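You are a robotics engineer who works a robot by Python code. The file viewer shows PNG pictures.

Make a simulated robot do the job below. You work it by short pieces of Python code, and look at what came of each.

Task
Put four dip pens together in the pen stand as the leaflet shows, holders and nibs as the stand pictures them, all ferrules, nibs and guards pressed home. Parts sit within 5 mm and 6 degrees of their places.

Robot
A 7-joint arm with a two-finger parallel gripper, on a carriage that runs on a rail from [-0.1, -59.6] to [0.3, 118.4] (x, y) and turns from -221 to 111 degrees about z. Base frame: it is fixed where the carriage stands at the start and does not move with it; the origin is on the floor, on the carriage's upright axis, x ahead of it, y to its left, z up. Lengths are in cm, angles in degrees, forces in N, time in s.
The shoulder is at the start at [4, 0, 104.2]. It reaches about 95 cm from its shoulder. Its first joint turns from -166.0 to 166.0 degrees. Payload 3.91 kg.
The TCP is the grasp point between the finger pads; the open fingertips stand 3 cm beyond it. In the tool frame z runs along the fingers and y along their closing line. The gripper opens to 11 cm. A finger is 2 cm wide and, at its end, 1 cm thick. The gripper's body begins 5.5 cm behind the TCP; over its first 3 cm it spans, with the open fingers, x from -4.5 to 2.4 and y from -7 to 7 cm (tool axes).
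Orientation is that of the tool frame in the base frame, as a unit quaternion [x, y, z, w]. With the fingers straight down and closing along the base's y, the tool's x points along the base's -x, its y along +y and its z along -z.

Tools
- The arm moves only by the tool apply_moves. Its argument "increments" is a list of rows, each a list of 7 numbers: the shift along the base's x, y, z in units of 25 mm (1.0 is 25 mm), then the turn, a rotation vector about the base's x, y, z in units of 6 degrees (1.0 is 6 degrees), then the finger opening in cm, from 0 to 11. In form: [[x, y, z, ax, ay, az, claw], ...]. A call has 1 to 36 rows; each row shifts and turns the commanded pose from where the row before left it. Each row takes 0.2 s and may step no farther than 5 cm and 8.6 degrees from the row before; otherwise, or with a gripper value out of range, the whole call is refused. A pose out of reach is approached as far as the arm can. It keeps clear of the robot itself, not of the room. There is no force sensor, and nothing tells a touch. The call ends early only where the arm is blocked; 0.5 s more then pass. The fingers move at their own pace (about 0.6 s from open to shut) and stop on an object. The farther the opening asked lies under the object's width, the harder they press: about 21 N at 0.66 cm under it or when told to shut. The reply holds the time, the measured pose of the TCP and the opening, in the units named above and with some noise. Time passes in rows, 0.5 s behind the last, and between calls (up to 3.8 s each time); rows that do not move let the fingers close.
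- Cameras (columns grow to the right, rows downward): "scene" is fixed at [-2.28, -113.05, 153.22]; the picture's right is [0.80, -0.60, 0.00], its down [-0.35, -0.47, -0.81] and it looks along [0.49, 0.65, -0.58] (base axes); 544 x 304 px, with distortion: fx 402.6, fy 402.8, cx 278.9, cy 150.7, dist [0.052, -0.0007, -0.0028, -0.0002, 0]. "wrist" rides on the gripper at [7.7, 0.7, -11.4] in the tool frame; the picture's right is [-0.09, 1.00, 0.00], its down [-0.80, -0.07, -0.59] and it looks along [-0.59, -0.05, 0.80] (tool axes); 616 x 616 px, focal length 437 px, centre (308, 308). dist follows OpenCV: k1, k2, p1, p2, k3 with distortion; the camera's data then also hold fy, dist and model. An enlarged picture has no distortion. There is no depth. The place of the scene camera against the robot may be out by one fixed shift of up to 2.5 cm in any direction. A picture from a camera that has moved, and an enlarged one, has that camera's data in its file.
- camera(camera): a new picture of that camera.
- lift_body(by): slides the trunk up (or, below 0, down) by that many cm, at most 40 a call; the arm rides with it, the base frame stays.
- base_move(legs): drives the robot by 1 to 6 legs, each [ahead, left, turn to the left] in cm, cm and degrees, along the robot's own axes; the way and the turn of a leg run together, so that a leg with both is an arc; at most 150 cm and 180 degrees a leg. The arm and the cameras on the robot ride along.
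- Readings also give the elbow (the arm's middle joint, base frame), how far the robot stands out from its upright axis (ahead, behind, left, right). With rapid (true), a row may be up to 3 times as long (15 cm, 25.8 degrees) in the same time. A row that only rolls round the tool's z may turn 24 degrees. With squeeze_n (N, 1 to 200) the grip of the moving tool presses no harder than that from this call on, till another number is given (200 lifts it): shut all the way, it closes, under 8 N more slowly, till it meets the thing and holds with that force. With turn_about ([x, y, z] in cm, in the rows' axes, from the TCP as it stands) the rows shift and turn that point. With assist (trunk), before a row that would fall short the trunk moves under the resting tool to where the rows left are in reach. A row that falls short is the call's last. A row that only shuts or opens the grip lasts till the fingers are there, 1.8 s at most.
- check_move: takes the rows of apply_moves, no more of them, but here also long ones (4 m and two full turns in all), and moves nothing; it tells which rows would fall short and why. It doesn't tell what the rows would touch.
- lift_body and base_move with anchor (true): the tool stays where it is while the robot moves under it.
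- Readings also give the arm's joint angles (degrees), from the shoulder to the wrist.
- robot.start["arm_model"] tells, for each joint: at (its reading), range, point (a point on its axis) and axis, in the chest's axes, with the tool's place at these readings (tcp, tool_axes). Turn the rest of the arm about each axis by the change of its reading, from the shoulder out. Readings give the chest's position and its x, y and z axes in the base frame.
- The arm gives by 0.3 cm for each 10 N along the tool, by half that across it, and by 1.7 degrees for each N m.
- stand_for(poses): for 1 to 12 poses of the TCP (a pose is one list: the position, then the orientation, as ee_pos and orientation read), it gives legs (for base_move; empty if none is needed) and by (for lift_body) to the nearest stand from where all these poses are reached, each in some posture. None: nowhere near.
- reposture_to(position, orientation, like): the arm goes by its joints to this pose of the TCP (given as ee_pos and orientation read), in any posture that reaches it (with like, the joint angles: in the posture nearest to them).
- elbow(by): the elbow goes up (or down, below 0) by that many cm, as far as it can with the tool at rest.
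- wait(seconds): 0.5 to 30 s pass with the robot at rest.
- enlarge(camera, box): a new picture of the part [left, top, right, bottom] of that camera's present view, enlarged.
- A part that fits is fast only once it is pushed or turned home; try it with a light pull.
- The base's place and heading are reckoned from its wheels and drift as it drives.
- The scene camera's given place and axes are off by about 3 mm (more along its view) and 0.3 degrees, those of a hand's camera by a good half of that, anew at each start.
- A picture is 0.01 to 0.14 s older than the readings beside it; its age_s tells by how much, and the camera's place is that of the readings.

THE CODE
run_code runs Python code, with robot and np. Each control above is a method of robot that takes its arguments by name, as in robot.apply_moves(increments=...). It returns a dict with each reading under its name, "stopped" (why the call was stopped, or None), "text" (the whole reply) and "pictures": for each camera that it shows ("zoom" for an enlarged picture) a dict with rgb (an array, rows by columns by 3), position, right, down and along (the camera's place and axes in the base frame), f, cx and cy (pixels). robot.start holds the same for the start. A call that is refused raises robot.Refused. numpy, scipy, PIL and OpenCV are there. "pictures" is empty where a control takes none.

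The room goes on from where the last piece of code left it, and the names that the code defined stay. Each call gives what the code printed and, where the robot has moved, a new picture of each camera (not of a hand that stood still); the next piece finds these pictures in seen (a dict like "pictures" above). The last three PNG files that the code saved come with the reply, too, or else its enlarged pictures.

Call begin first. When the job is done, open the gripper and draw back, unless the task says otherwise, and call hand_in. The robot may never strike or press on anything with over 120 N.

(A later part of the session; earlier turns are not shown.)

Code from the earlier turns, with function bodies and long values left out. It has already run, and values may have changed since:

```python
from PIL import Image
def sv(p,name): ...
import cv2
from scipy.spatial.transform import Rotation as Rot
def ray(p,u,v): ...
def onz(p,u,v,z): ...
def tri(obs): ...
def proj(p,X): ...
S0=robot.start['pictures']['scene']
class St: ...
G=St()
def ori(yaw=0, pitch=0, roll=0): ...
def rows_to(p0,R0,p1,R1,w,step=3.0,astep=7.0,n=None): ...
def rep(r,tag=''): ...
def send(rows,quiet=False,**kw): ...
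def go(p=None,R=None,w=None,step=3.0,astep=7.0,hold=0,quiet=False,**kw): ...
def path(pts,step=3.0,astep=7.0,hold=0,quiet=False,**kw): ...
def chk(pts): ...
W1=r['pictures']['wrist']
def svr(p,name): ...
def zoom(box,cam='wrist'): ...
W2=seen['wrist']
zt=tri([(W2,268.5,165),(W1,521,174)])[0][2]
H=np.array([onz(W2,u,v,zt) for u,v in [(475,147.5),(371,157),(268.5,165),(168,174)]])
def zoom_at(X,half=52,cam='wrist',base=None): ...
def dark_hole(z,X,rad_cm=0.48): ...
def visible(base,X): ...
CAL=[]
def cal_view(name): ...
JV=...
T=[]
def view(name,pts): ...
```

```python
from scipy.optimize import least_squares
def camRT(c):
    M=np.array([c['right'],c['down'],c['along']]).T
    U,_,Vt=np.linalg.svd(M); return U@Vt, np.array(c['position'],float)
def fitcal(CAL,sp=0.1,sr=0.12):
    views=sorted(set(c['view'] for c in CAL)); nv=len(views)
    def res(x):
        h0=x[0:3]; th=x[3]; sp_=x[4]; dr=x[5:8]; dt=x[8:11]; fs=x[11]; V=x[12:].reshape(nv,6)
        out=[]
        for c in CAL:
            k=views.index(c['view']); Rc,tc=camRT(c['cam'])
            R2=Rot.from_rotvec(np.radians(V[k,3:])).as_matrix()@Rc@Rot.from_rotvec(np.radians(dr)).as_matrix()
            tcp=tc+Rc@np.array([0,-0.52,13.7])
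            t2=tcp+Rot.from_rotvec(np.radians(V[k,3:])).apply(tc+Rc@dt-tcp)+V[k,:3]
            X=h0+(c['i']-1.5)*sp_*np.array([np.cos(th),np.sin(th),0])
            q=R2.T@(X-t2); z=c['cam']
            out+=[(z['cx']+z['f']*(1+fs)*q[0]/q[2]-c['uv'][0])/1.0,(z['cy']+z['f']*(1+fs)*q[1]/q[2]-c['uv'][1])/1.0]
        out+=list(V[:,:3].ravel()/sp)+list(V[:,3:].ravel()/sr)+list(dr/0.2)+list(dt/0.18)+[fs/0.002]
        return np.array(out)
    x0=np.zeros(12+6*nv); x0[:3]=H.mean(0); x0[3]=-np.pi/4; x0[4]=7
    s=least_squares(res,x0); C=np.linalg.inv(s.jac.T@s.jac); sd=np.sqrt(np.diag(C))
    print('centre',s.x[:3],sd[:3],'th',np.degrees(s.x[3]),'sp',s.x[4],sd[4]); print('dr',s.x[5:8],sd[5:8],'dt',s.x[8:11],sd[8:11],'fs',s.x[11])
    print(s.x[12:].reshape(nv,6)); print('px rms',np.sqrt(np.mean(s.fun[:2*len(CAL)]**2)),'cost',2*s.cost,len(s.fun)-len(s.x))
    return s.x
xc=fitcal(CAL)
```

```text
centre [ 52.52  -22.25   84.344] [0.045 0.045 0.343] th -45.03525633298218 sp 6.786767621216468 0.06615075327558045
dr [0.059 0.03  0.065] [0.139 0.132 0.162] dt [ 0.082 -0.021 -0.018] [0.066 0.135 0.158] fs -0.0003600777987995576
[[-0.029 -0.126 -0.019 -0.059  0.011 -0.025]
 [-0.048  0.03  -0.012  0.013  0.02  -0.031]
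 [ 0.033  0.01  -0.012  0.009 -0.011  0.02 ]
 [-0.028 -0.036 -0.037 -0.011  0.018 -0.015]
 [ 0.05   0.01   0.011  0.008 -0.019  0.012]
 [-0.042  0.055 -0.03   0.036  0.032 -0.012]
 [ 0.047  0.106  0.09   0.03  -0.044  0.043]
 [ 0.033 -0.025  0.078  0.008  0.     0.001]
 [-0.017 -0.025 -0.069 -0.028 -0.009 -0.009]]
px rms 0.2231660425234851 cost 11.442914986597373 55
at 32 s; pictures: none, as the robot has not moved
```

```python
H=np.array([xc[:3]+(i-1.5)*xc[4]*np.array([np.cos(xc[3]),np.sin(xc[3]),0]) for i in range(4)])
T=[]
view('v9',[([50,-22,104],ori(45,0)),([48,-26,120],ori(45,0))])
view('v10',[([52,-23,92],ori(45,0))])
view('v11',[([42,-32,100],ori(45,20))])
view('v12',[([40,-21,99],ori(0,20))])
view('v13',[([54,-24,104],ori(0,-15))])
Image.fromarray(np.vstack(T)).save('a.png')
xc=fitcal(CAL)
```

```text
t 36.2 pos [ 47.89 -26.09 119.8 ] err [-0.11 -0.09 -0.2 ] rot err [-0.11 -0.04  0.28] w 11.0 J [11.9, 17.8, 48.5, 83.0, -13.4, 85.2, -8.9] chest z 104.17 
v9 0 [295.3 301.8] [305.7 310.3] [49.3 55.2]
v9 1 [298.9 299.7] [308.8 307.4] [50.4 51.5]
v9 2 [296.3 303.4] [306. 310.] [47.7 52.5]
v9 3 [299.2 299.7] [308.9 306.2] [44.9 52.2]
 t 38.9 pos [ 51.94 -22.9   91.91] err [-0.06  0.1  -0.09] rot err [-0.11 -0.04  0.28] w 11.0 J [1.9, 39.7, 39.1, 98.3, -30.4, 53.1, 4.4] chest z 104.16 
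v10 1 [297.3 309.7] [308.8 307.4] [105.8 115.7]
v10 2 [295.4 312.2] [306.5 307.3] [100.7 114.2]
 t 40.9 pos [ 41.99 -31.93  99.94] err [-0.01  0.07 -0.06] rot err [-0.11  0.13  0.01] w 11.0 J [47.4, 9.0, 67.5, 130.9, 1.0, 27.8, -27.4] chest z 104.16 
v11 0 [302.9 303.3] [308.7 305.1] [45.3 70.8]
v11 1 [305.3 303. ] [310.8 305.3] [45.9 67.4]
v11 2 [300.4 308.1] [305.4 310.4] [45.6 66.4]
 t 42.9 pos [ 39.9  -20.97  98.98] err [-0.1   0.03 -0.02] rot err [ 0.09 -0.15  0.13] w 11.0 J [-4.6, 13.0, 40.6, 124.7, -39.0, 36.5, 73.4] chest z 104.16 
v12 0 [302.8 324.2] [310.5 309.6] [73.2 92.6]
v12 1 [304.4 317. ] [309.4 306.4] [56.1 76.2]
v12 2 [305.6 313.2] [308.1 305.8] [42.6 67.5]
v12 3 [303.7 315.4] [305.2 310.4] [32.2 61.4]
 t 45.5 pos [ 53.86 -24.11 103.94] err [-0.14 -0.11 -0.06] rot err [0.13 0.06 0.1 ] w 11.0 J [3.7, 41.0, 43.3, 76.8, -18.2, 84.4, 38.5] chest z 104.17 
v13 0 [303.1 313.3] [310.6 307.7] [82.8 96.8]
v13 1 [300.8 312.5] [306.4 308.1] [74.4 76.1]
v13 2 [305.5 308.3] [307. 306.] [66.1 71.6]
v13 3 [308.1 308.1] [309.1 306. ] [61.3 65.8]
centre [ 52.528 -22.257  84.404] [0.041 0.041 0.142] th -44.97910260805698 sp 6.7728190657038505 0.026699317046497622
dr [-0.052  0.057  0.024] [0.106 0.119 0.144] dt [ 0.059 -0.042 -0.029] [0.061 0.102 0.134] fs -0.00012166495747432619
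[[-0.044 -0.13  -0.028 -0.06   0.018 -0.02 ]
 [-0.057  0.04  -0.029  0.023  0.029 -0.034]
 [ 0.027  0.017 -0.006  0.024  0.015 -0.063]
 [ 0.069  0.023  0.036 -0.011 -0.066  0.022]
 [-0.085 -0.033  0.008 -0.063 -0.022  0.023]
 [-0.012 -0.053  0.074 -0.013  0.018 -0.03 ]
 [ 0.037  0.03  -0.034  0.023 -0.008  0.027]
 [-0.009 -0.039 -0.065 -0.001  0.021 -0.008]
 [ 0.036  0.007  0.002  0.007 -0.012  0.017]
 [-0.057  0.051 -0.038  0.035  0.04  -0.008]
 [ 0.033  0.102  0.081  0.029 -0.037  0.048]
 [ 0.023 -0.042  0.066 -0.014 -0.009  0.019]
 [-0.011 -0.057 -0.092 -0.047 -0.016 -0.004]
 [ 0.051  0.083  0.024  0.085 -0.04  -0.021]]
px rms 0.2591921418591673 cost 21.220615928691277 89
at 46 s; pictures: scene, wrist, a.png
```

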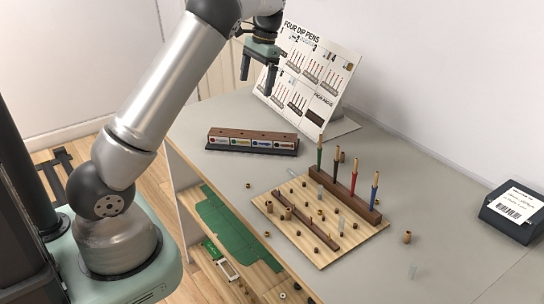

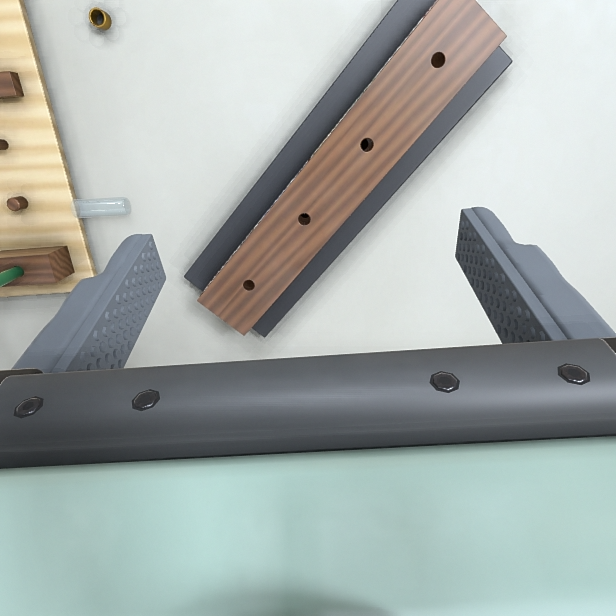

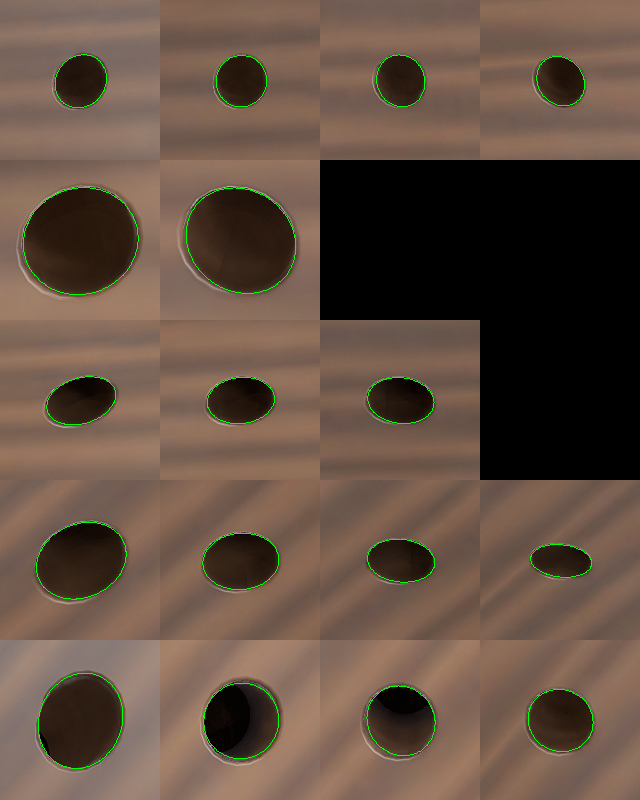

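```python
H=np.array([np.array([52.53,-22.25,84.35])+(i-1.5)*6.8*np.array([np.cos(-np.pi/4),np.sin(-np.pi/4),0]) for i in range(4)])
print(tri([(S0,321,134.5),(W1,304,267)]))
go([54,-24,108],ori(0,0),quiet=True)
go([54,-57,108],ori(0,0),step=4,hold=3)
```

```text
(array([ 59.472, -48.294,  94.227]), [0.911, 0.911])
 t 49.2 pos [ 53.94 -56.89 108.16] err [-0.06  0.11  0.16] rot err [0.   0.23 0.23] w 11.0 J [43.0, 24.3, 41.8, 92.5, -17.0, 70.0, 2.0] chest z 104.18
at 49 s; pictures: scene, wrist
```

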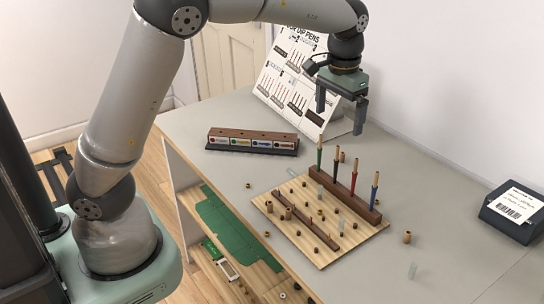

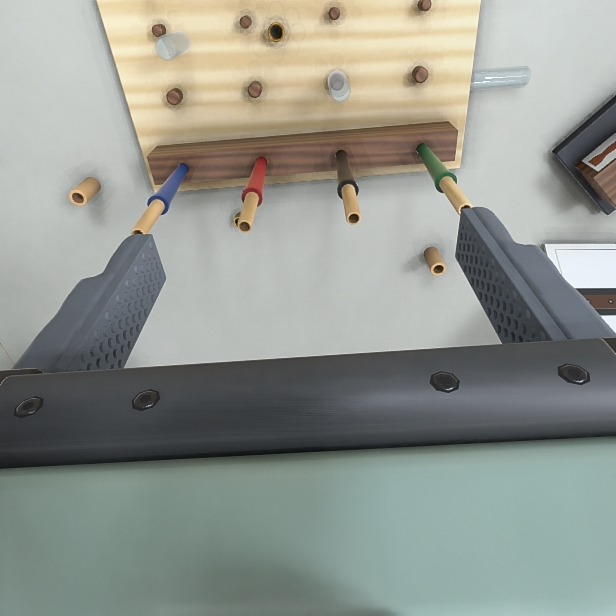

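```python
V={}
V['A']=seen['wrist']
go([42,-57,104],ori(0,0),step=4,hold=3)
V['B']=robot.camera(camera='wrist')['pictures']['wrist']; sv(V['B'],'a.png')
chk([([38,-57,92],ori(0,40))])
```

```text
t 50.7 pos [ 41.92 -56.91 104.09] err [-0.08  0.09  0.09] rot err [-0.11  0.23  0.11] w 11.0 J [54.3, 7.5, 42.0, 118.5, -6.2, 56.2, -9.2] chest z 104.18 
would fall short: row 1 (row 1: joint 4 at its end (1 is at the shoulder); short by 3.3 cm and 11.0 degrees; the last pose is in reach with the trunk moved by -15.0 cm; with assist the robot looks for a place from which the rows are in reach)
at 51 s; pictures: scene, wrist, a.png
```

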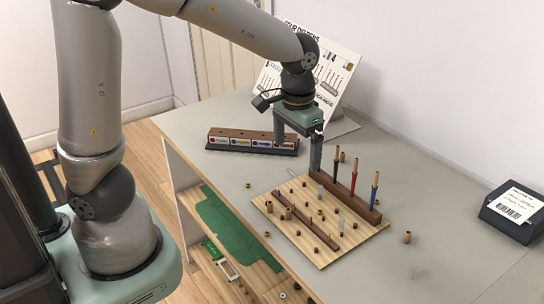

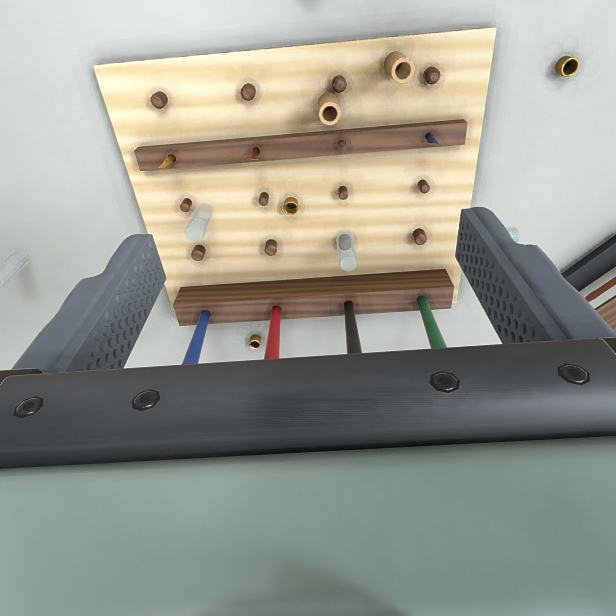

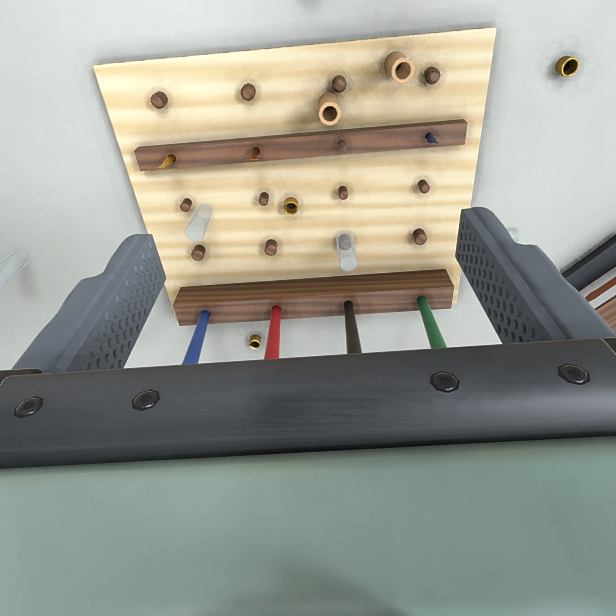

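```python
go([40,-55,92],ori(0,10),step=3,hold=3)
V['C']=robot.camera(camera='wrist')['pictures']['wrist']
```

```text
t 52.4 pos [ 39.98 -55.07  91.84] err [-0.02 -0.07 -0.16] rot err [0.22 0.13 0.13] w 11.0 J [50.4, 14.8, 38.8, 136.6, -17.4, 23.1, 2.1] chest z 104.33
at 52 s; pictures: scene, wrist
```

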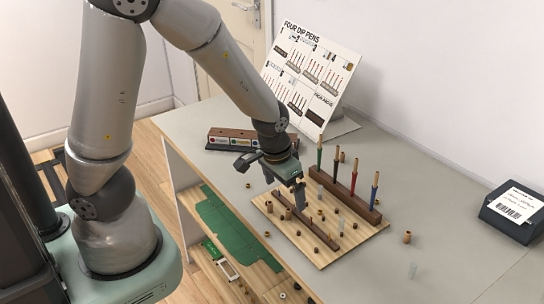

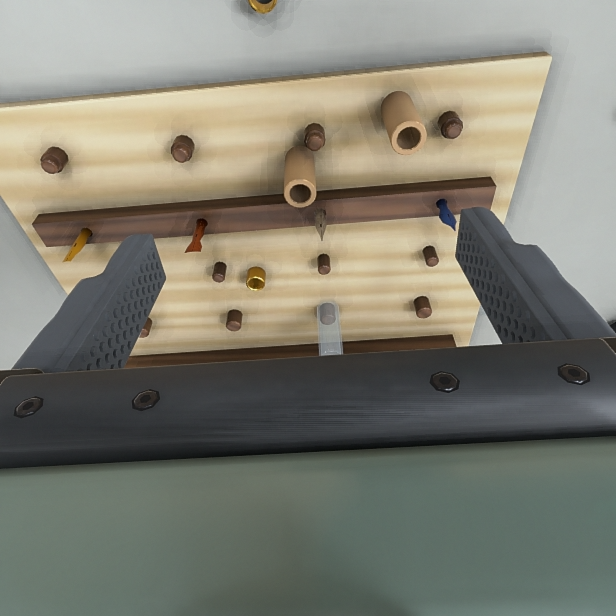

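```python
ZA=zoom([255,145,359,249]); svr(ZA,'a.png')
ZB=zoom([175,200,279,304]); svr(ZB,'b.png')
ZC=zoom([375,135,479,239]); svr(ZC,'c.png')
```

```text
at 52 s; pictures: a.png, b.png, c.png
```

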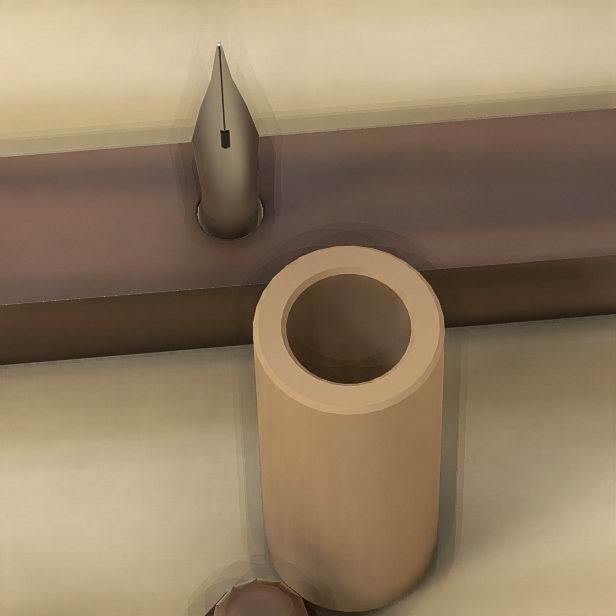

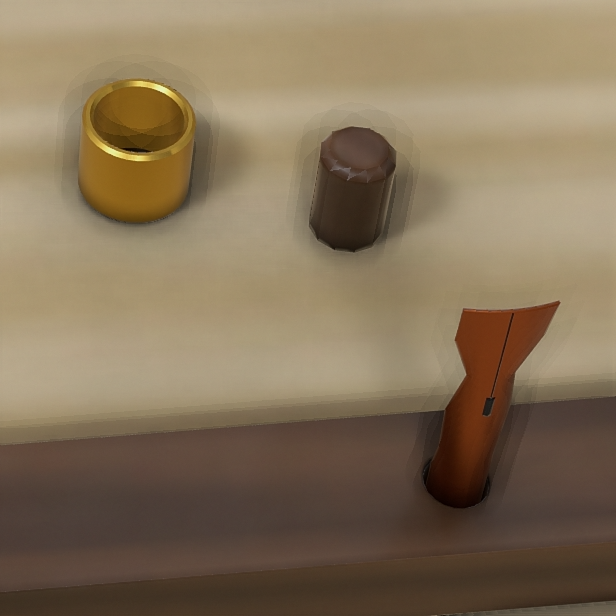

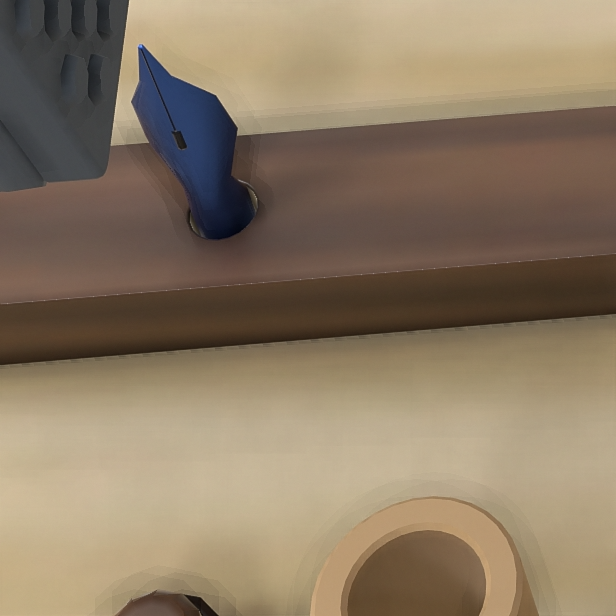

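```python
print('fer tray',tri([(V['A'],276.5,32),(V['B'],291,207),(V['C'],256,282.5)]))
print('tray corner',tri([(V['B'],496,28),(V['C'],552,55)]), tri([(V['B'],94,66),(W1,40,17)]))
print('cork1',tri([(V['B'],329.5,115),(V['C'],300,193.5)]),'cork2',tri([(V['B'],402,70),(V['C'],409,138)]))
print('holder tops',tri([(V['A'],353.5,219),(W1,232.5,271)]))
go([58,-55,100],ori(0,-5),step=3,hold=3) if False else None
go([42,-55,101],ori(0,0),quiet=True)
go([59,-56,102],ori(0,0),step=3,hold=3)
V['D']=robot.camera(camera='wrist')['pictures']['wrist']
```

```text
fer tray (array([ 48.748, -58.828,  81.517]), [0.121, 0.139, 0.033])
tray corner (array([ 37.67 , -43.568,  80.001]), [0.097, 0.097]) (array([ 37.606, -72.88 ,  77.253]), [0.371, 0.371])
cork1 (array([ 41.611, -55.382,  83.214]), [0.047, 0.047]) cork2 (array([ 39.19 , -50.493,  83.542]), [0.102, 0.102])
holder tops (array([ 57.473, -54.405,  95.644]), [0.022, 0.022])
 t 55.6 pos [ 58.89 -55.96 102.06] err [-0.11  0.04  0.06] rot err [ 0.11 -0.11  0.23] w 11.0 J [35.6, 34.1, 37.8, 87.7, -22.0, 65.8, 6.5] chest z 104.13
at 56 s; pictures: scene, wrist
```

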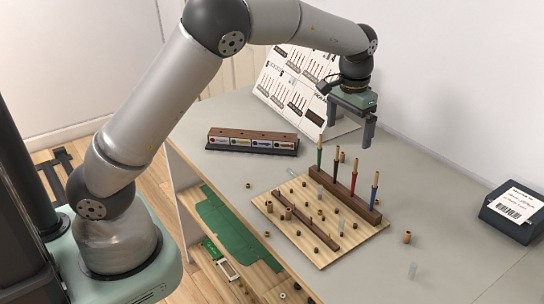

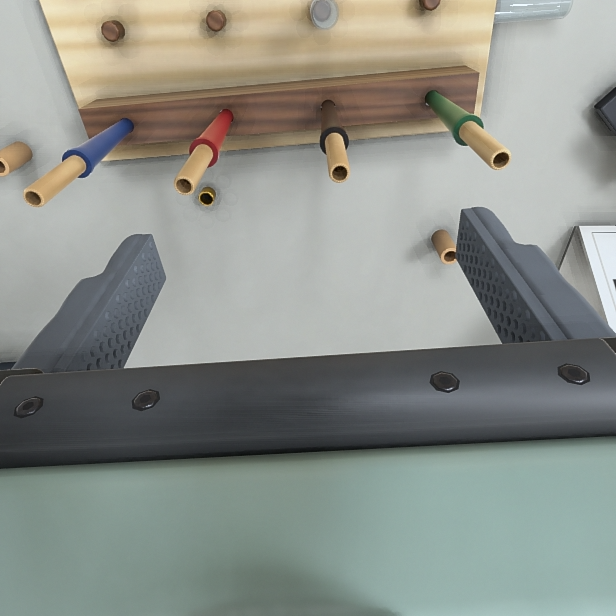

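```python
ZA=zoom([285,90,389,194]); svr(ZA,'a.png')
ZB=zoom([150,110,254,214]); svr(ZB,'b.png')
ZC=zoom([480,0,584,104]); svr(ZC,'c.png')
```

```text
at 56 s; pictures: a.png, b.png, c.png
```

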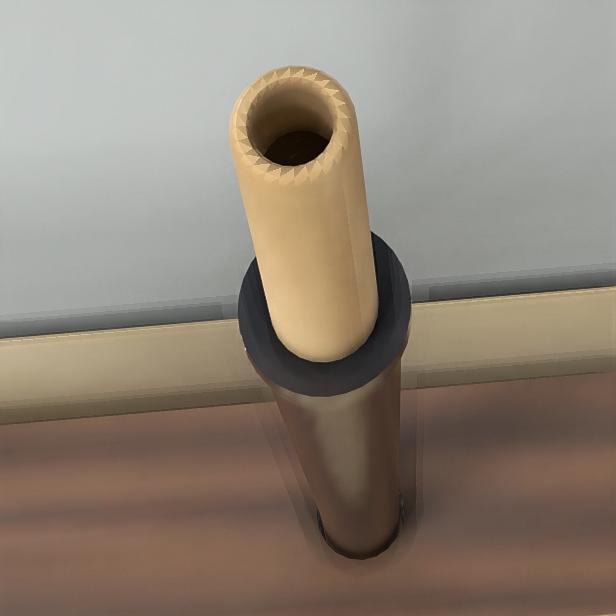

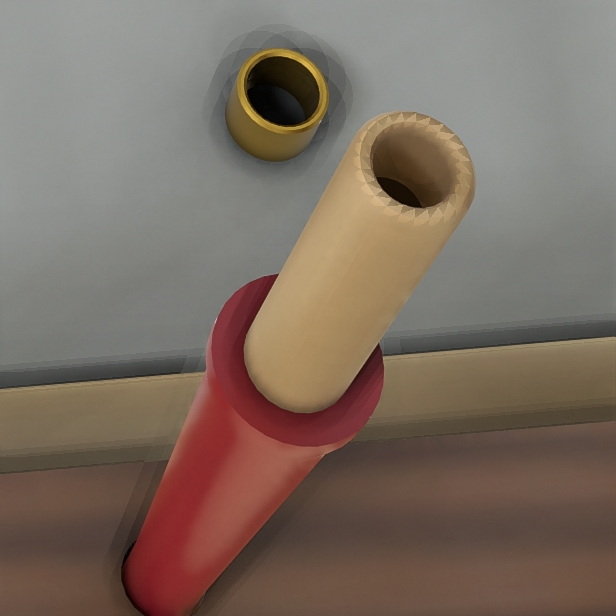

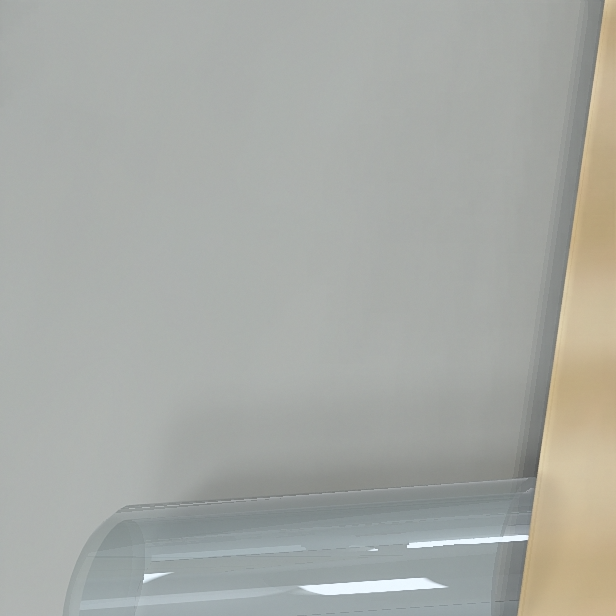

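```python
from scipy.ndimage import map_coordinates, gaussian_filter
EZ=np.array([0,0,1.])
def basis(n):
    n=np.asarray(n,float); n=n/np.linalg.norm(n)
    a=np.cross([0,1,0],n) if abs(n[1])<0.9 else np.cross([0,0,1],n); a/=np.linalg.norm(a); return a,np.cross(n,a),n
def circ(C,r,cam=None,a0=0,a1=360,n=EZ,N=48):
    # angle 0 = side nearest to the camera if cam is given
    a,b,n=basis(n)
    if cam is not None:
        d=np.array(cam['position'])-C; d=d-n*(d@n); a=d/np.linalg.norm(d); b=np.cross(n,a)
    t=np.radians(np.linspace(a0,a1,N))
    return np.asarray(C)+r*(np.cos(t)[:,None]*a+np.sin(t)[:,None]*b)
def sil(A,B,rA,rB,cam,N=24):
    A=np.asarray(A,float);B=np.asarray(B,float); n=(B-A)/np.linalg.norm(B-A)
    d=np.array(cam['position'])-A; d=d-n*(d@n); D=np.linalg.norm(d); a=d/D; b=np.cross(n,a)
    s=np.linspace(0,1,N)[:,None]; r=rA+(rB-rA)*s; c=r/D; sn=np.sqrt(1-c*c)
    P=A+(B-A)*s
    return [P+r*(c*a+sn*b),P+r*(c*a-sn*b)]
def prep(p,sig=1.0):
    key='_g%.1f'%sig
    if key not in p: p[key]=np.stack([gaussian_filter(np.asarray(p['rgb'])[...,k].astype(np.float32),sig) for k in range(3)])
    return p[key]
def edge_search(p,uv,nrm,S):
    g=prep(p); ts=np.arange(-S-1,S+1.01,0.5)
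    pts=uv[:,None,:]+ts[None,:,None]*nrm[:,None,:]
    prof=np.stack([map_coordinates(g[k],[pts[...,1],pts[...,0]],order=1,mode='nearest') for k in range(3)],-1)
    d=np.linalg.norm(prof[:,4:]-prof[:,:-4],axis=-1); tt=ts[2:-2]
    k=np.argmax(d*np.exp(-0.5*(tt/(1.3*S))**2),1); k=np.clip(k,1,len(tt)-2); i=np.arange(len(uv))
    a,b,c=d[i,k-1],d[i,k],d[i,k+1]; den=a-2*b+c; off=np.clip(np.where(np.abs(den)>1e-6,0.5*(a-c)/np.where(np.abs(den)>1e-6,den,1),0),-1,1)
    ok=(uv[:,0]>2)&(uv[:,1]>2)&(uv[:,0]<g.shape[2]-3)&(uv[:,1]<g.shape[1]-3)
    return tt[k]+0.5*off, b*ok
def fit_edges(pics,model,x0,searches=(10,6,3,2),prior=None,minstr=4,verbose=True):
    x=np.array(x0,float)
    def allpts(x):
        return [[proj(p,c) for c in model(x,p)] for p in pics]
    for S in searches:
        tg=[];ns=[];ws=[]
        for p,cs in zip(pics,allpts(x)):
            for uv in cs:
                t=np.gradient(uv,axis=0); t/=np.linalg.norm(t,axis=1)[:,None]+1e-12; nr=np.stack([-t[:,1],t[:,0]],1)
                o,s=edge_search(p,uv,nr,S); tg.append(uv+o[:,None]*nr); ns.append(nr); ws.append(np.clip((s-minstr)/12,0,1))
        tg=np.vstack(tg);ns=np.vstack(ns);ws=np.concatenate(ws)
        def res(x):
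            uv=np.vstack([u for cs in allpts(x) for u in cs]); r=((uv-tg)*ns).sum(1)*ws
            return np.concatenate([r,prior(x)]) if prior else r
        s=least_squares(res,x,loss='soft_l1',f_scale=max(0.5,S/6)); x=s.x
    r=s.fun[:len(ws)][ws>0.3]
    if verbose: print('fit',x,'med|r| %.2f n %d/%d'%(np.median(np.abs(r)) if len(r) else -1,len(r),len(ws)))
    return x
def overlay(p,curves,col=(0,255,0),im=None,scale=1):
    if im is None:
        im=np.asarray(p['rgb']).astype(np.uint8).copy()
        if scale!=1: im=cv2.resize(im,None,fx=scale,fy=scale,interpolation=cv2.INTER_CUBIC)
    for c in curves:
        uv=(proj(p,c)+0.5)*scale-0.5
        for u,v in np.atleast_2d(uv):
            if abs(u)<5000 and abs(v)<5000: cv2.circle(im,(int(round(u*16)),int(round(v*16))),12,col,-1,cv2.LINE_AA,4)
    return im
def show(ims,name='a.png'):
    if not isinstance(ims,list): ims=[ims]
    ims=[np.asarray(i['rgb']).astype(np.uint8) if isinstance(i,dict) else i for i in ims]
    h=max(i.shape[0] for i in ims)
    Image.fromarray(np.hstack([np.pad(i,((0,h-i.shape[0]),(0,0),(0,0))) for i in ims])).save(name)
HD={'black':[ZA],'red':[ZB]}
print(tri([(V['A'],353.5,219),(V['D'],339.5,172.5)]),tri([(V['A'],245,226),(V['D'],184,186)]))
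go([50,-57.5,102],ori(0,12),hold=3)
b=robot.camera(camera='wrist')['pictures']['wrist']; V['E']=b
HD['black'].append(zoom_at(np.array([57.5,-54.4,93]),base=b)); HD['red'].append(zoom_at(np.array([57.5,-61.4,93]),base=b))
show([HD['black'][1],HD['red'][1]])
```

```text
(array([ 57.369, -54.413,  95.913]), [0.004, 0.004]) (array([ 57.449, -60.909,  95.624]), [0.035, 0.035])
 t 57.2 pos [ 50.03 -57.39 101.95] err [ 0.03  0.11 -0.05] rot err [0.   0.18 0.  ] w 11.0 J [52.4, 16.9, 44.1, 113.9, -13.8, 42.9, -1.5] chest z 104.1
at 57 s; pictures: scene, wrist, a.png
```

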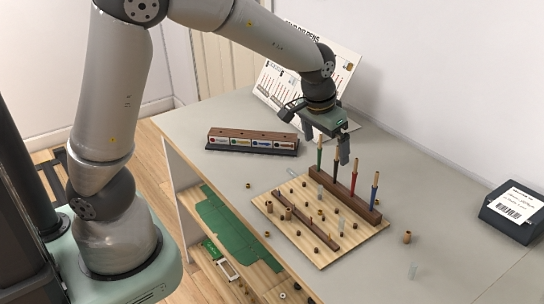

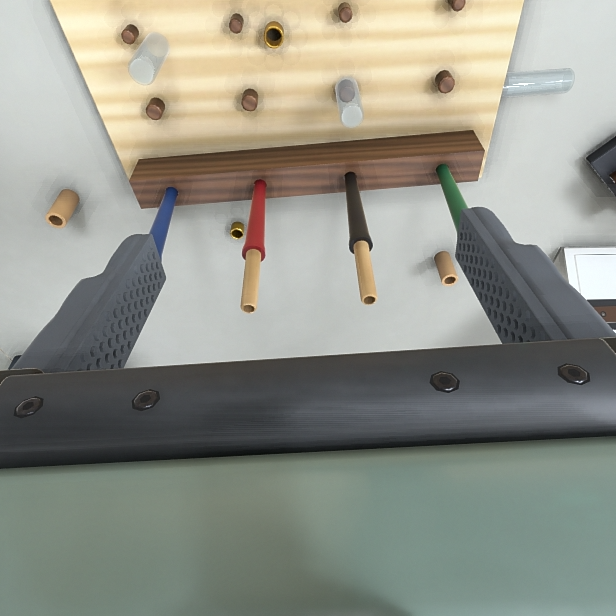

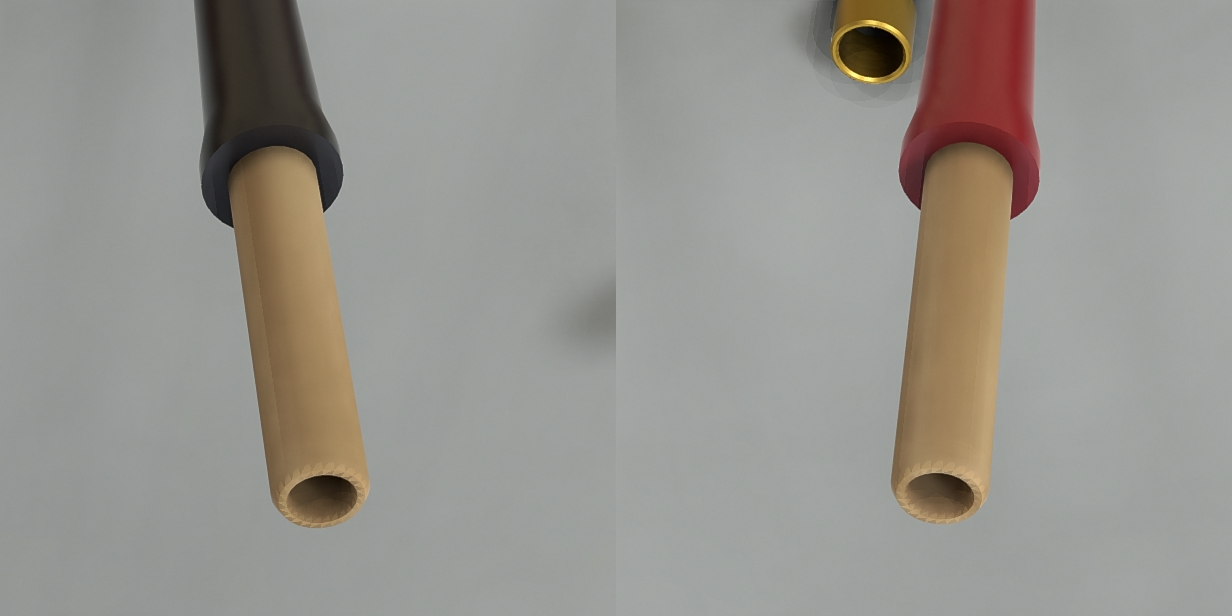

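```python
print('top',tri([(HD['black'][0],324,493),(HD['black'][1],321,497)]),'sh',tri([(HD['black'][0],290,304),(HD['black'][1],272,178)]))
def m_holder(x,cam):
    T=x[:3]; rt=x[3]; L=x[4]; rs=x[5]; ri=x[6]; B=T+np.array([x[7],x[8],-L])
    return sil(B+0.3*EZ,T-0.2*EZ,rt,rt,cam)+[circ(B,rt,cam,-70,70,N=20),circ(B,rs,cam,85,125,N=10),circ(B,rs,cam,-125,-85,N=10),circ(B,rs,cam,-70,70,N=16),circ(T-0.04*EZ,ri,cam,-70,70,N=20)]
for k,y in (('black',-54.41),('red',-60.92)):
    x=fit_edges(HD[k],m_holder,[57.43,y,95.75,0.45,4.0,0.7,0.3,0,0],searches=(16,10,6,3,2))
    show([overlay(p,m_holder(x,p)) for p in HD[k]],'a.png' if k=='black' else 'b.png')
```

```text
top (array([ 57.603, -54.446,  95.367]), [0.069, 0.069]) sh (array([ 57.53 , -54.462,  90.985]), [0.065, 0.065])
fit [ 57.527 -54.392  95.534   0.449   3.96    0.711   0.286  -0.123  -0.02 ] med|r| 0.30 n 154/248
fit [ 57.676 -61.123  95.482   0.463   4.487   0.668   0.444  -0.037   0.022] med|r| 0.67 n 198/248
at 57 s; pictures: a.png, b.png
```

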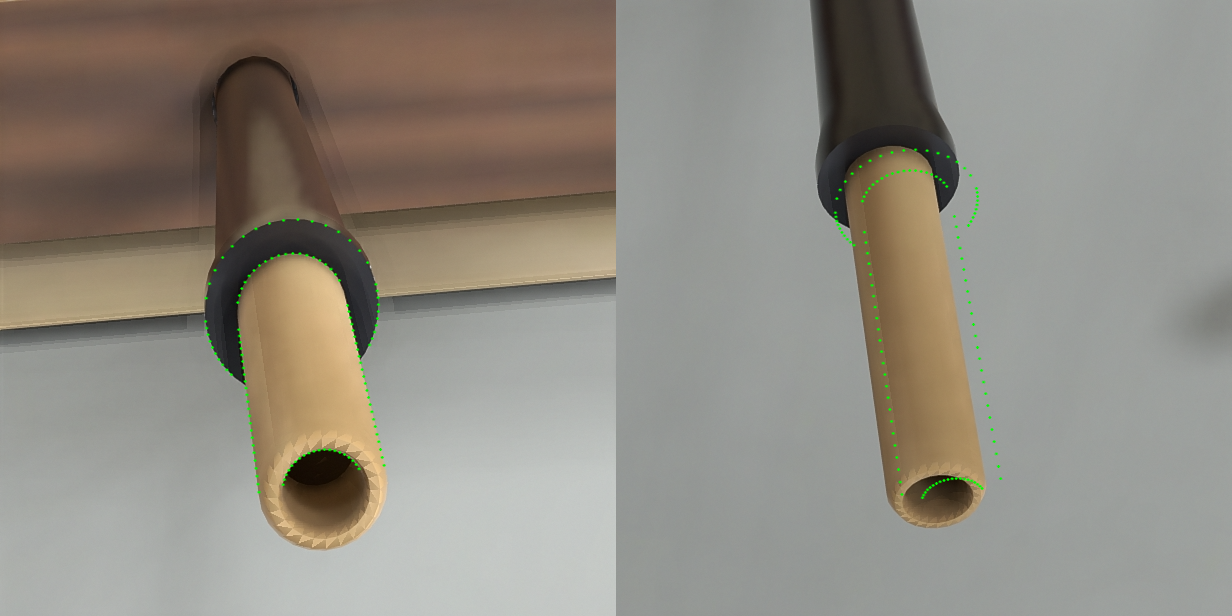

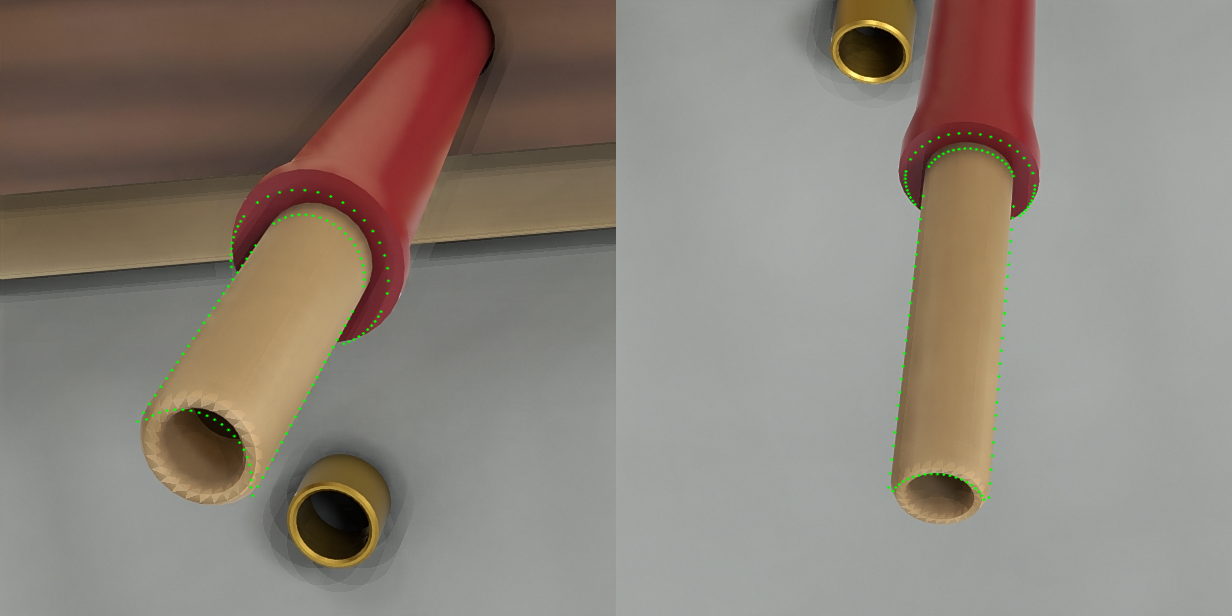

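```python
go([50,-57.5,112],ori(0,0),quiet=True)
go([45,-25,118],ori(0,0),step=4,hold=1)
SZ1=zoom([208,112,300,164],'scene'); SZ2=zoom([305,125,397,177],'scene'); SZ3=zoom([305,165,397,217],'scene')
for z,n in ((SZ1,'a.png'),(SZ2,'b.png'),(SZ3,'c.png')):
    show(overlay(z,[],scale=2),n)
print({a:b for a,b in SZ1.items() if a!='rgb'})
```

```text
t 60.8 pos [ 44.81 -24.74 117.86] err [-0.19  0.26 -0.14] rot err [0.11 0.23 0.  ] w 11.0 J [17.2, 15.6, 55.8, 90.2, -12.9, 81.3, 39.7] chest z 104.42 
{'position': array([  -2.28, -113.05,  153.22]), 'right': array([ 0.799, -0.602,  0.   ]), 'down': array([-0.35 , -0.465, -0.813]), 'along': array([ 0.489,  0.649, -0.582]), 'f': 2382.4, 'cx': 419.1, 'cy': 228.4, 'age_s': 0.119}
at 61 s; pictures: scene, wrist, a.png, b.png, c.png
```

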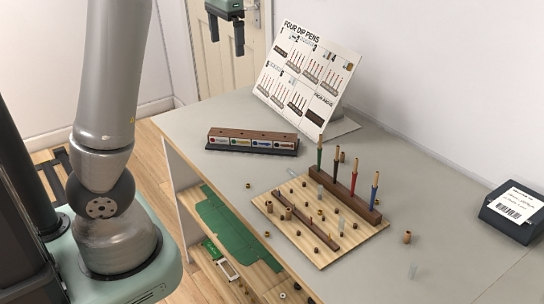

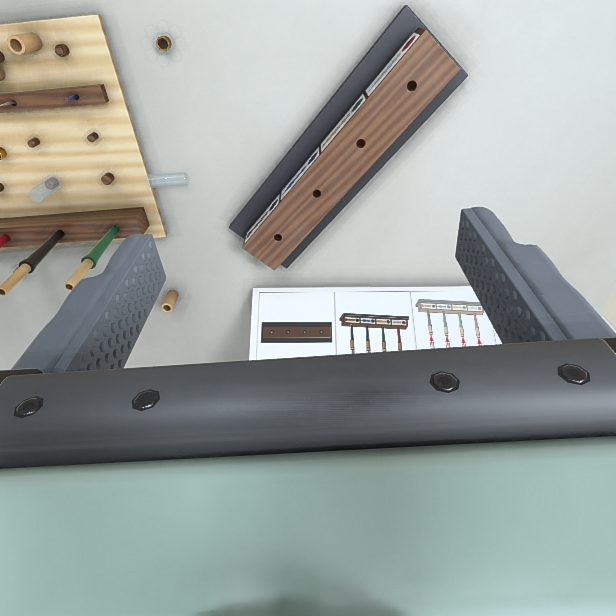

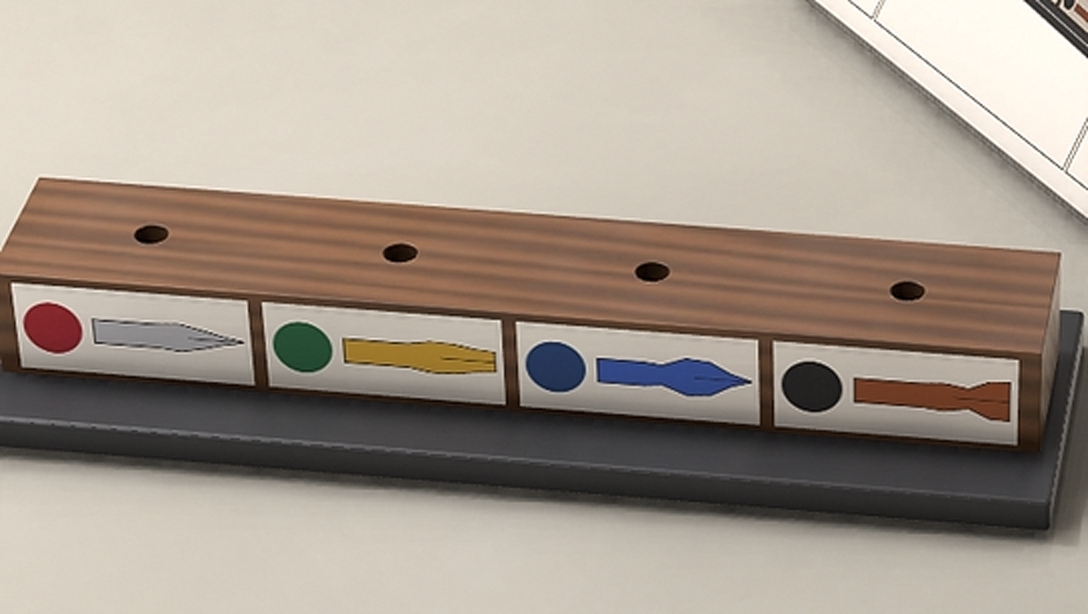

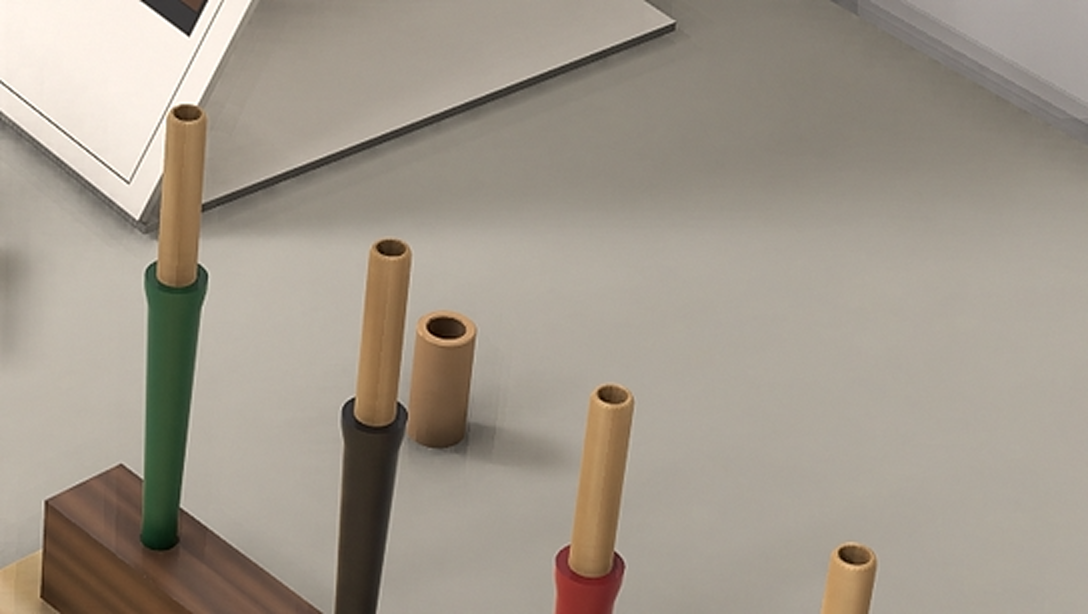

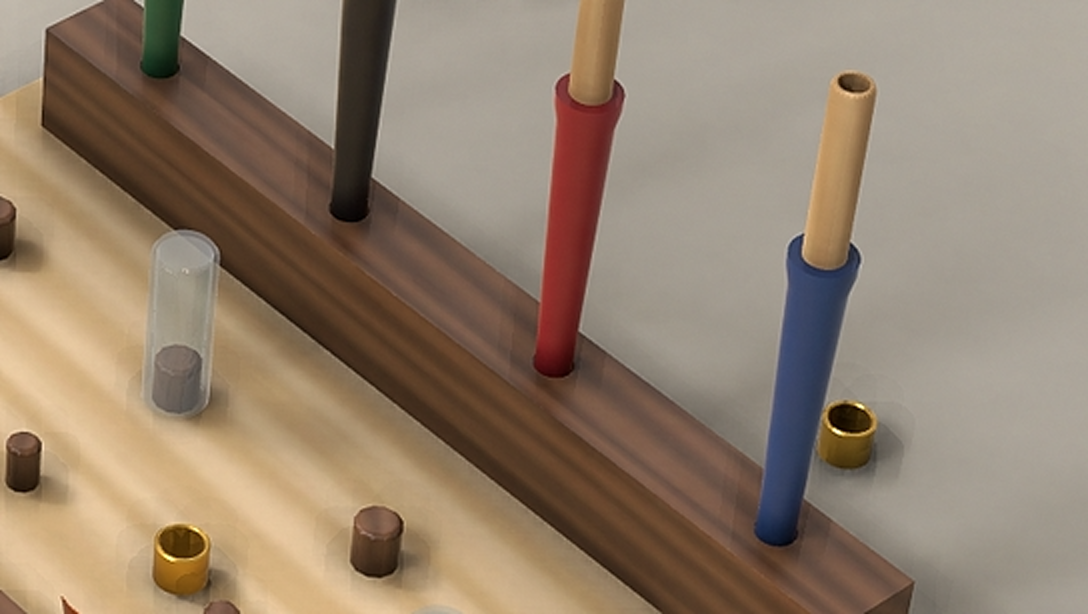

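```python
V['F']=seen['wrist']; V['W1']=W1
def s2(u,v): return ((u+0.5)/2-0.5,(v+0.5)/2-0.5)
OBS={
'green':[('W1',304,267),('D',501,159),('F',72,285),(SZ2,*s2(187,113))],
'black':[('W1',232.5,271),('A',353.5,219),('D',339.5,172.5),('E',369,299),(SZ2,*s2(390,247))],
'red':[('A',245,226),('D',184,186),('E',248.5,307.5),(SZ2,*s2(612,395))],
'blue':[('D',35,199),(SZ3,*s2(854,82))],
'ferB':[('D',207,198),('E',237,232.5),(SZ3,*s2(850,418))],
'ferT':[('A',276.5,32),('B',291,207),('C',256,282.5),('E',274.5,36),('W1',195,133.5),(SZ3,*s2(182,541))],
'corkB':[('W1',331,293),('A',438,269),('E',449.5,280),('F',167,308),(SZ2,*s2(447,327))],
'cork1':[('B',329.5,115),('C',300,193.5),('W1',207,51)],
'cork2':[('B',402,70),('C',409,138),('W1',257,18),('F',16,44)],
'corkR':[('W1',59,244),('A',77,198),('E',55,220),(S0,408,232.5)],
'ferL':[('W1',391,18.5),('B',570,66),('F',163,43),(S0,248,184.5)],
'h0':[('F',411.5,86),(SZ1,*s2(151,234))],'h1':[('F',361,143.5),('W1',581,121.5),(SZ1,*s2(400.5,252.5))],
'h2':[('F',317,193.5),('W1',521,174),(SZ1,*s2(652.5,271.5))],'h3':[('F',277.5,237),(SZ1,*s2(907.5,290.5))],
}
def corr(p,dt,dr):
    q={a:b for a,b in p.items()}; Rr=Rot.from_rotvec(np.radians(dr))
    for k in('right','down','along'): q[k]=Rr.apply(np.array(p[k],float))
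    q['position']=np.array(p['position'],float)+dt; return q
names=list(OBS); vs=['W1','A','B','C','D','E','F']
X0=[]
for n in names:
    o=[(V[a] if isinstance(a,str) else a,u,v) for a,u,v in OBS[n]]; X0.append(tri(o)[0])
def res(x):
    P=x[6+6*len(vs):].reshape(-1,3); Vv=x[6:6+6*len(vs)].reshape(-1,6); out=[]
    cams={k:corr({a:b for a,b in V[k].items() if a!='rgb'},Vv[i,:3],Vv[i,3:]) for i,k in enumerate(vs)}
    for n,X in zip(names,P):
        for a,u,v in OBS[n]:
            c=cams[a] if isinstance(a,str) else corr(a,x[:3],x[3:6])
            out+=list((proj(c,X)-[u,v])/0.7)
        if n[0]=='h': out+=list((X-H[int(n[1])])/0.04)
    out+=list(Vv[:,:3].ravel()/0.08)+list(Vv[:,3:].ravel()/0.12)+list(x[3:6]/0.3)+list(x[:3]/1.5)
    return np.array(out)
s=least_squares(res,np.concatenate([np.zeros(6+6*len(vs)),np.ravel(X0)]),loss='soft_l1')
sd=np.sqrt(np.diag(np.linalg.inv(s.jac.T@s.jac)))
SC=s.x[:6].copy(); print('scene corr',SC,sd[:6],'rms',np.sqrt(np.mean(s.fun**2)),np.abs(s.fun).max())
PT=dict(zip(names,s.x[6+6*len(vs):].reshape(-1,3)))
for n,e in zip(names,sd[6+6*len(vs):].reshape(-1,3)): print(n,PT[n],e)
def sc(p): return corr(p,SC[:3],SC[3:])
```

```text
scene corr [-1.678  0.761  0.536  0.233  0.308  0.136] [0.307 0.269 0.306 0.129 0.147 0.117] rms 0.5817046943143629 2.647084289060006
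green [ 57.533 -47.813  95.519] [0.068 0.051 0.077]
black [ 57.469 -54.394  95.575] [0.069 0.045 0.087]
red [ 57.457 -60.925  95.538] [0.07  0.056 0.087]
blue [ 57.46  -67.444  95.524] [0.074 0.076 0.091]
ferB [ 63.853 -64.196  80.712] [0.098 0.069 0.119]
ferT [ 48.691 -58.709  81.571] [0.057 0.052 0.099]
corkB [ 69.318 -45.424  83.109] [0.099 0.064 0.103]
cork1 [ 41.183 -55.225  83.994] [0.109 0.057 0.2  ]
cork2 [ 39.02  -50.406  83.924] [0.049 0.052 0.119]
corkR [ 59.382 -77.542  83.038] [0.126 0.153 0.209]
ferL [ 40.243 -38.19   80.865] [0.05  0.058 0.144]
h0 [ 45.317 -15.046  84.353] [0.034 0.037 0.035]
h1 [ 50.136 -19.86   84.348] [0.032 0.035 0.034]
h2 [ 54.953 -24.668  84.341] [0.034 0.035 0.035]
h3 [ 59.752 -29.488  84.341] [0.034 0.04  0.036]
at 61 s; pictures: none, as the robot has not moved
```

```python
go([45,-30,112],ori(0,0),quiet=True)
FZ={}
for w in (3.0,0.0):
    go(w=w,hold=5)
    FZ[w]=(zoom([230,190,386,346]),G.last)
def tool_pose(r): return np.array(r['ee_pos']),Rot.from_quat(r['orientation'])
ims=[]
for w,(z,r) in FZ.items():
    p,R=tool_pose(r); ww=r['gripper_width']
    cs=[p+R.apply([[x,sg*ww/2,3.0] for x in np.linspace(-1,1,11)]+[[1,sg*ww/2,zz] for zz in np.linspace(0,3,11)]) for sg in(-1,1)]
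    ims.append(overlay(z,cs))
show(ims)
```

```text
t 63.5 pos [ 45.01 -29.94 112.05] err [0.01 0.06 0.05] rot err [0.23 0.23 0.  ] w 2.97 J [25.8, 13.3, 55.6, 101.9, -11.4, 71.0, 32.8] chest z 104.17 
 t 65.1 pos [ 45.01 -29.94 112.05] err [0.01 0.06 0.05] rot err [0.23 0.23 0.  ] w 0.0 J [25.8, 13.3, 55.6, 101.9, -11.4, 71.0, 32.8] chest z 104.17
at 65 s; pictures: scene, wrist, a.png
```

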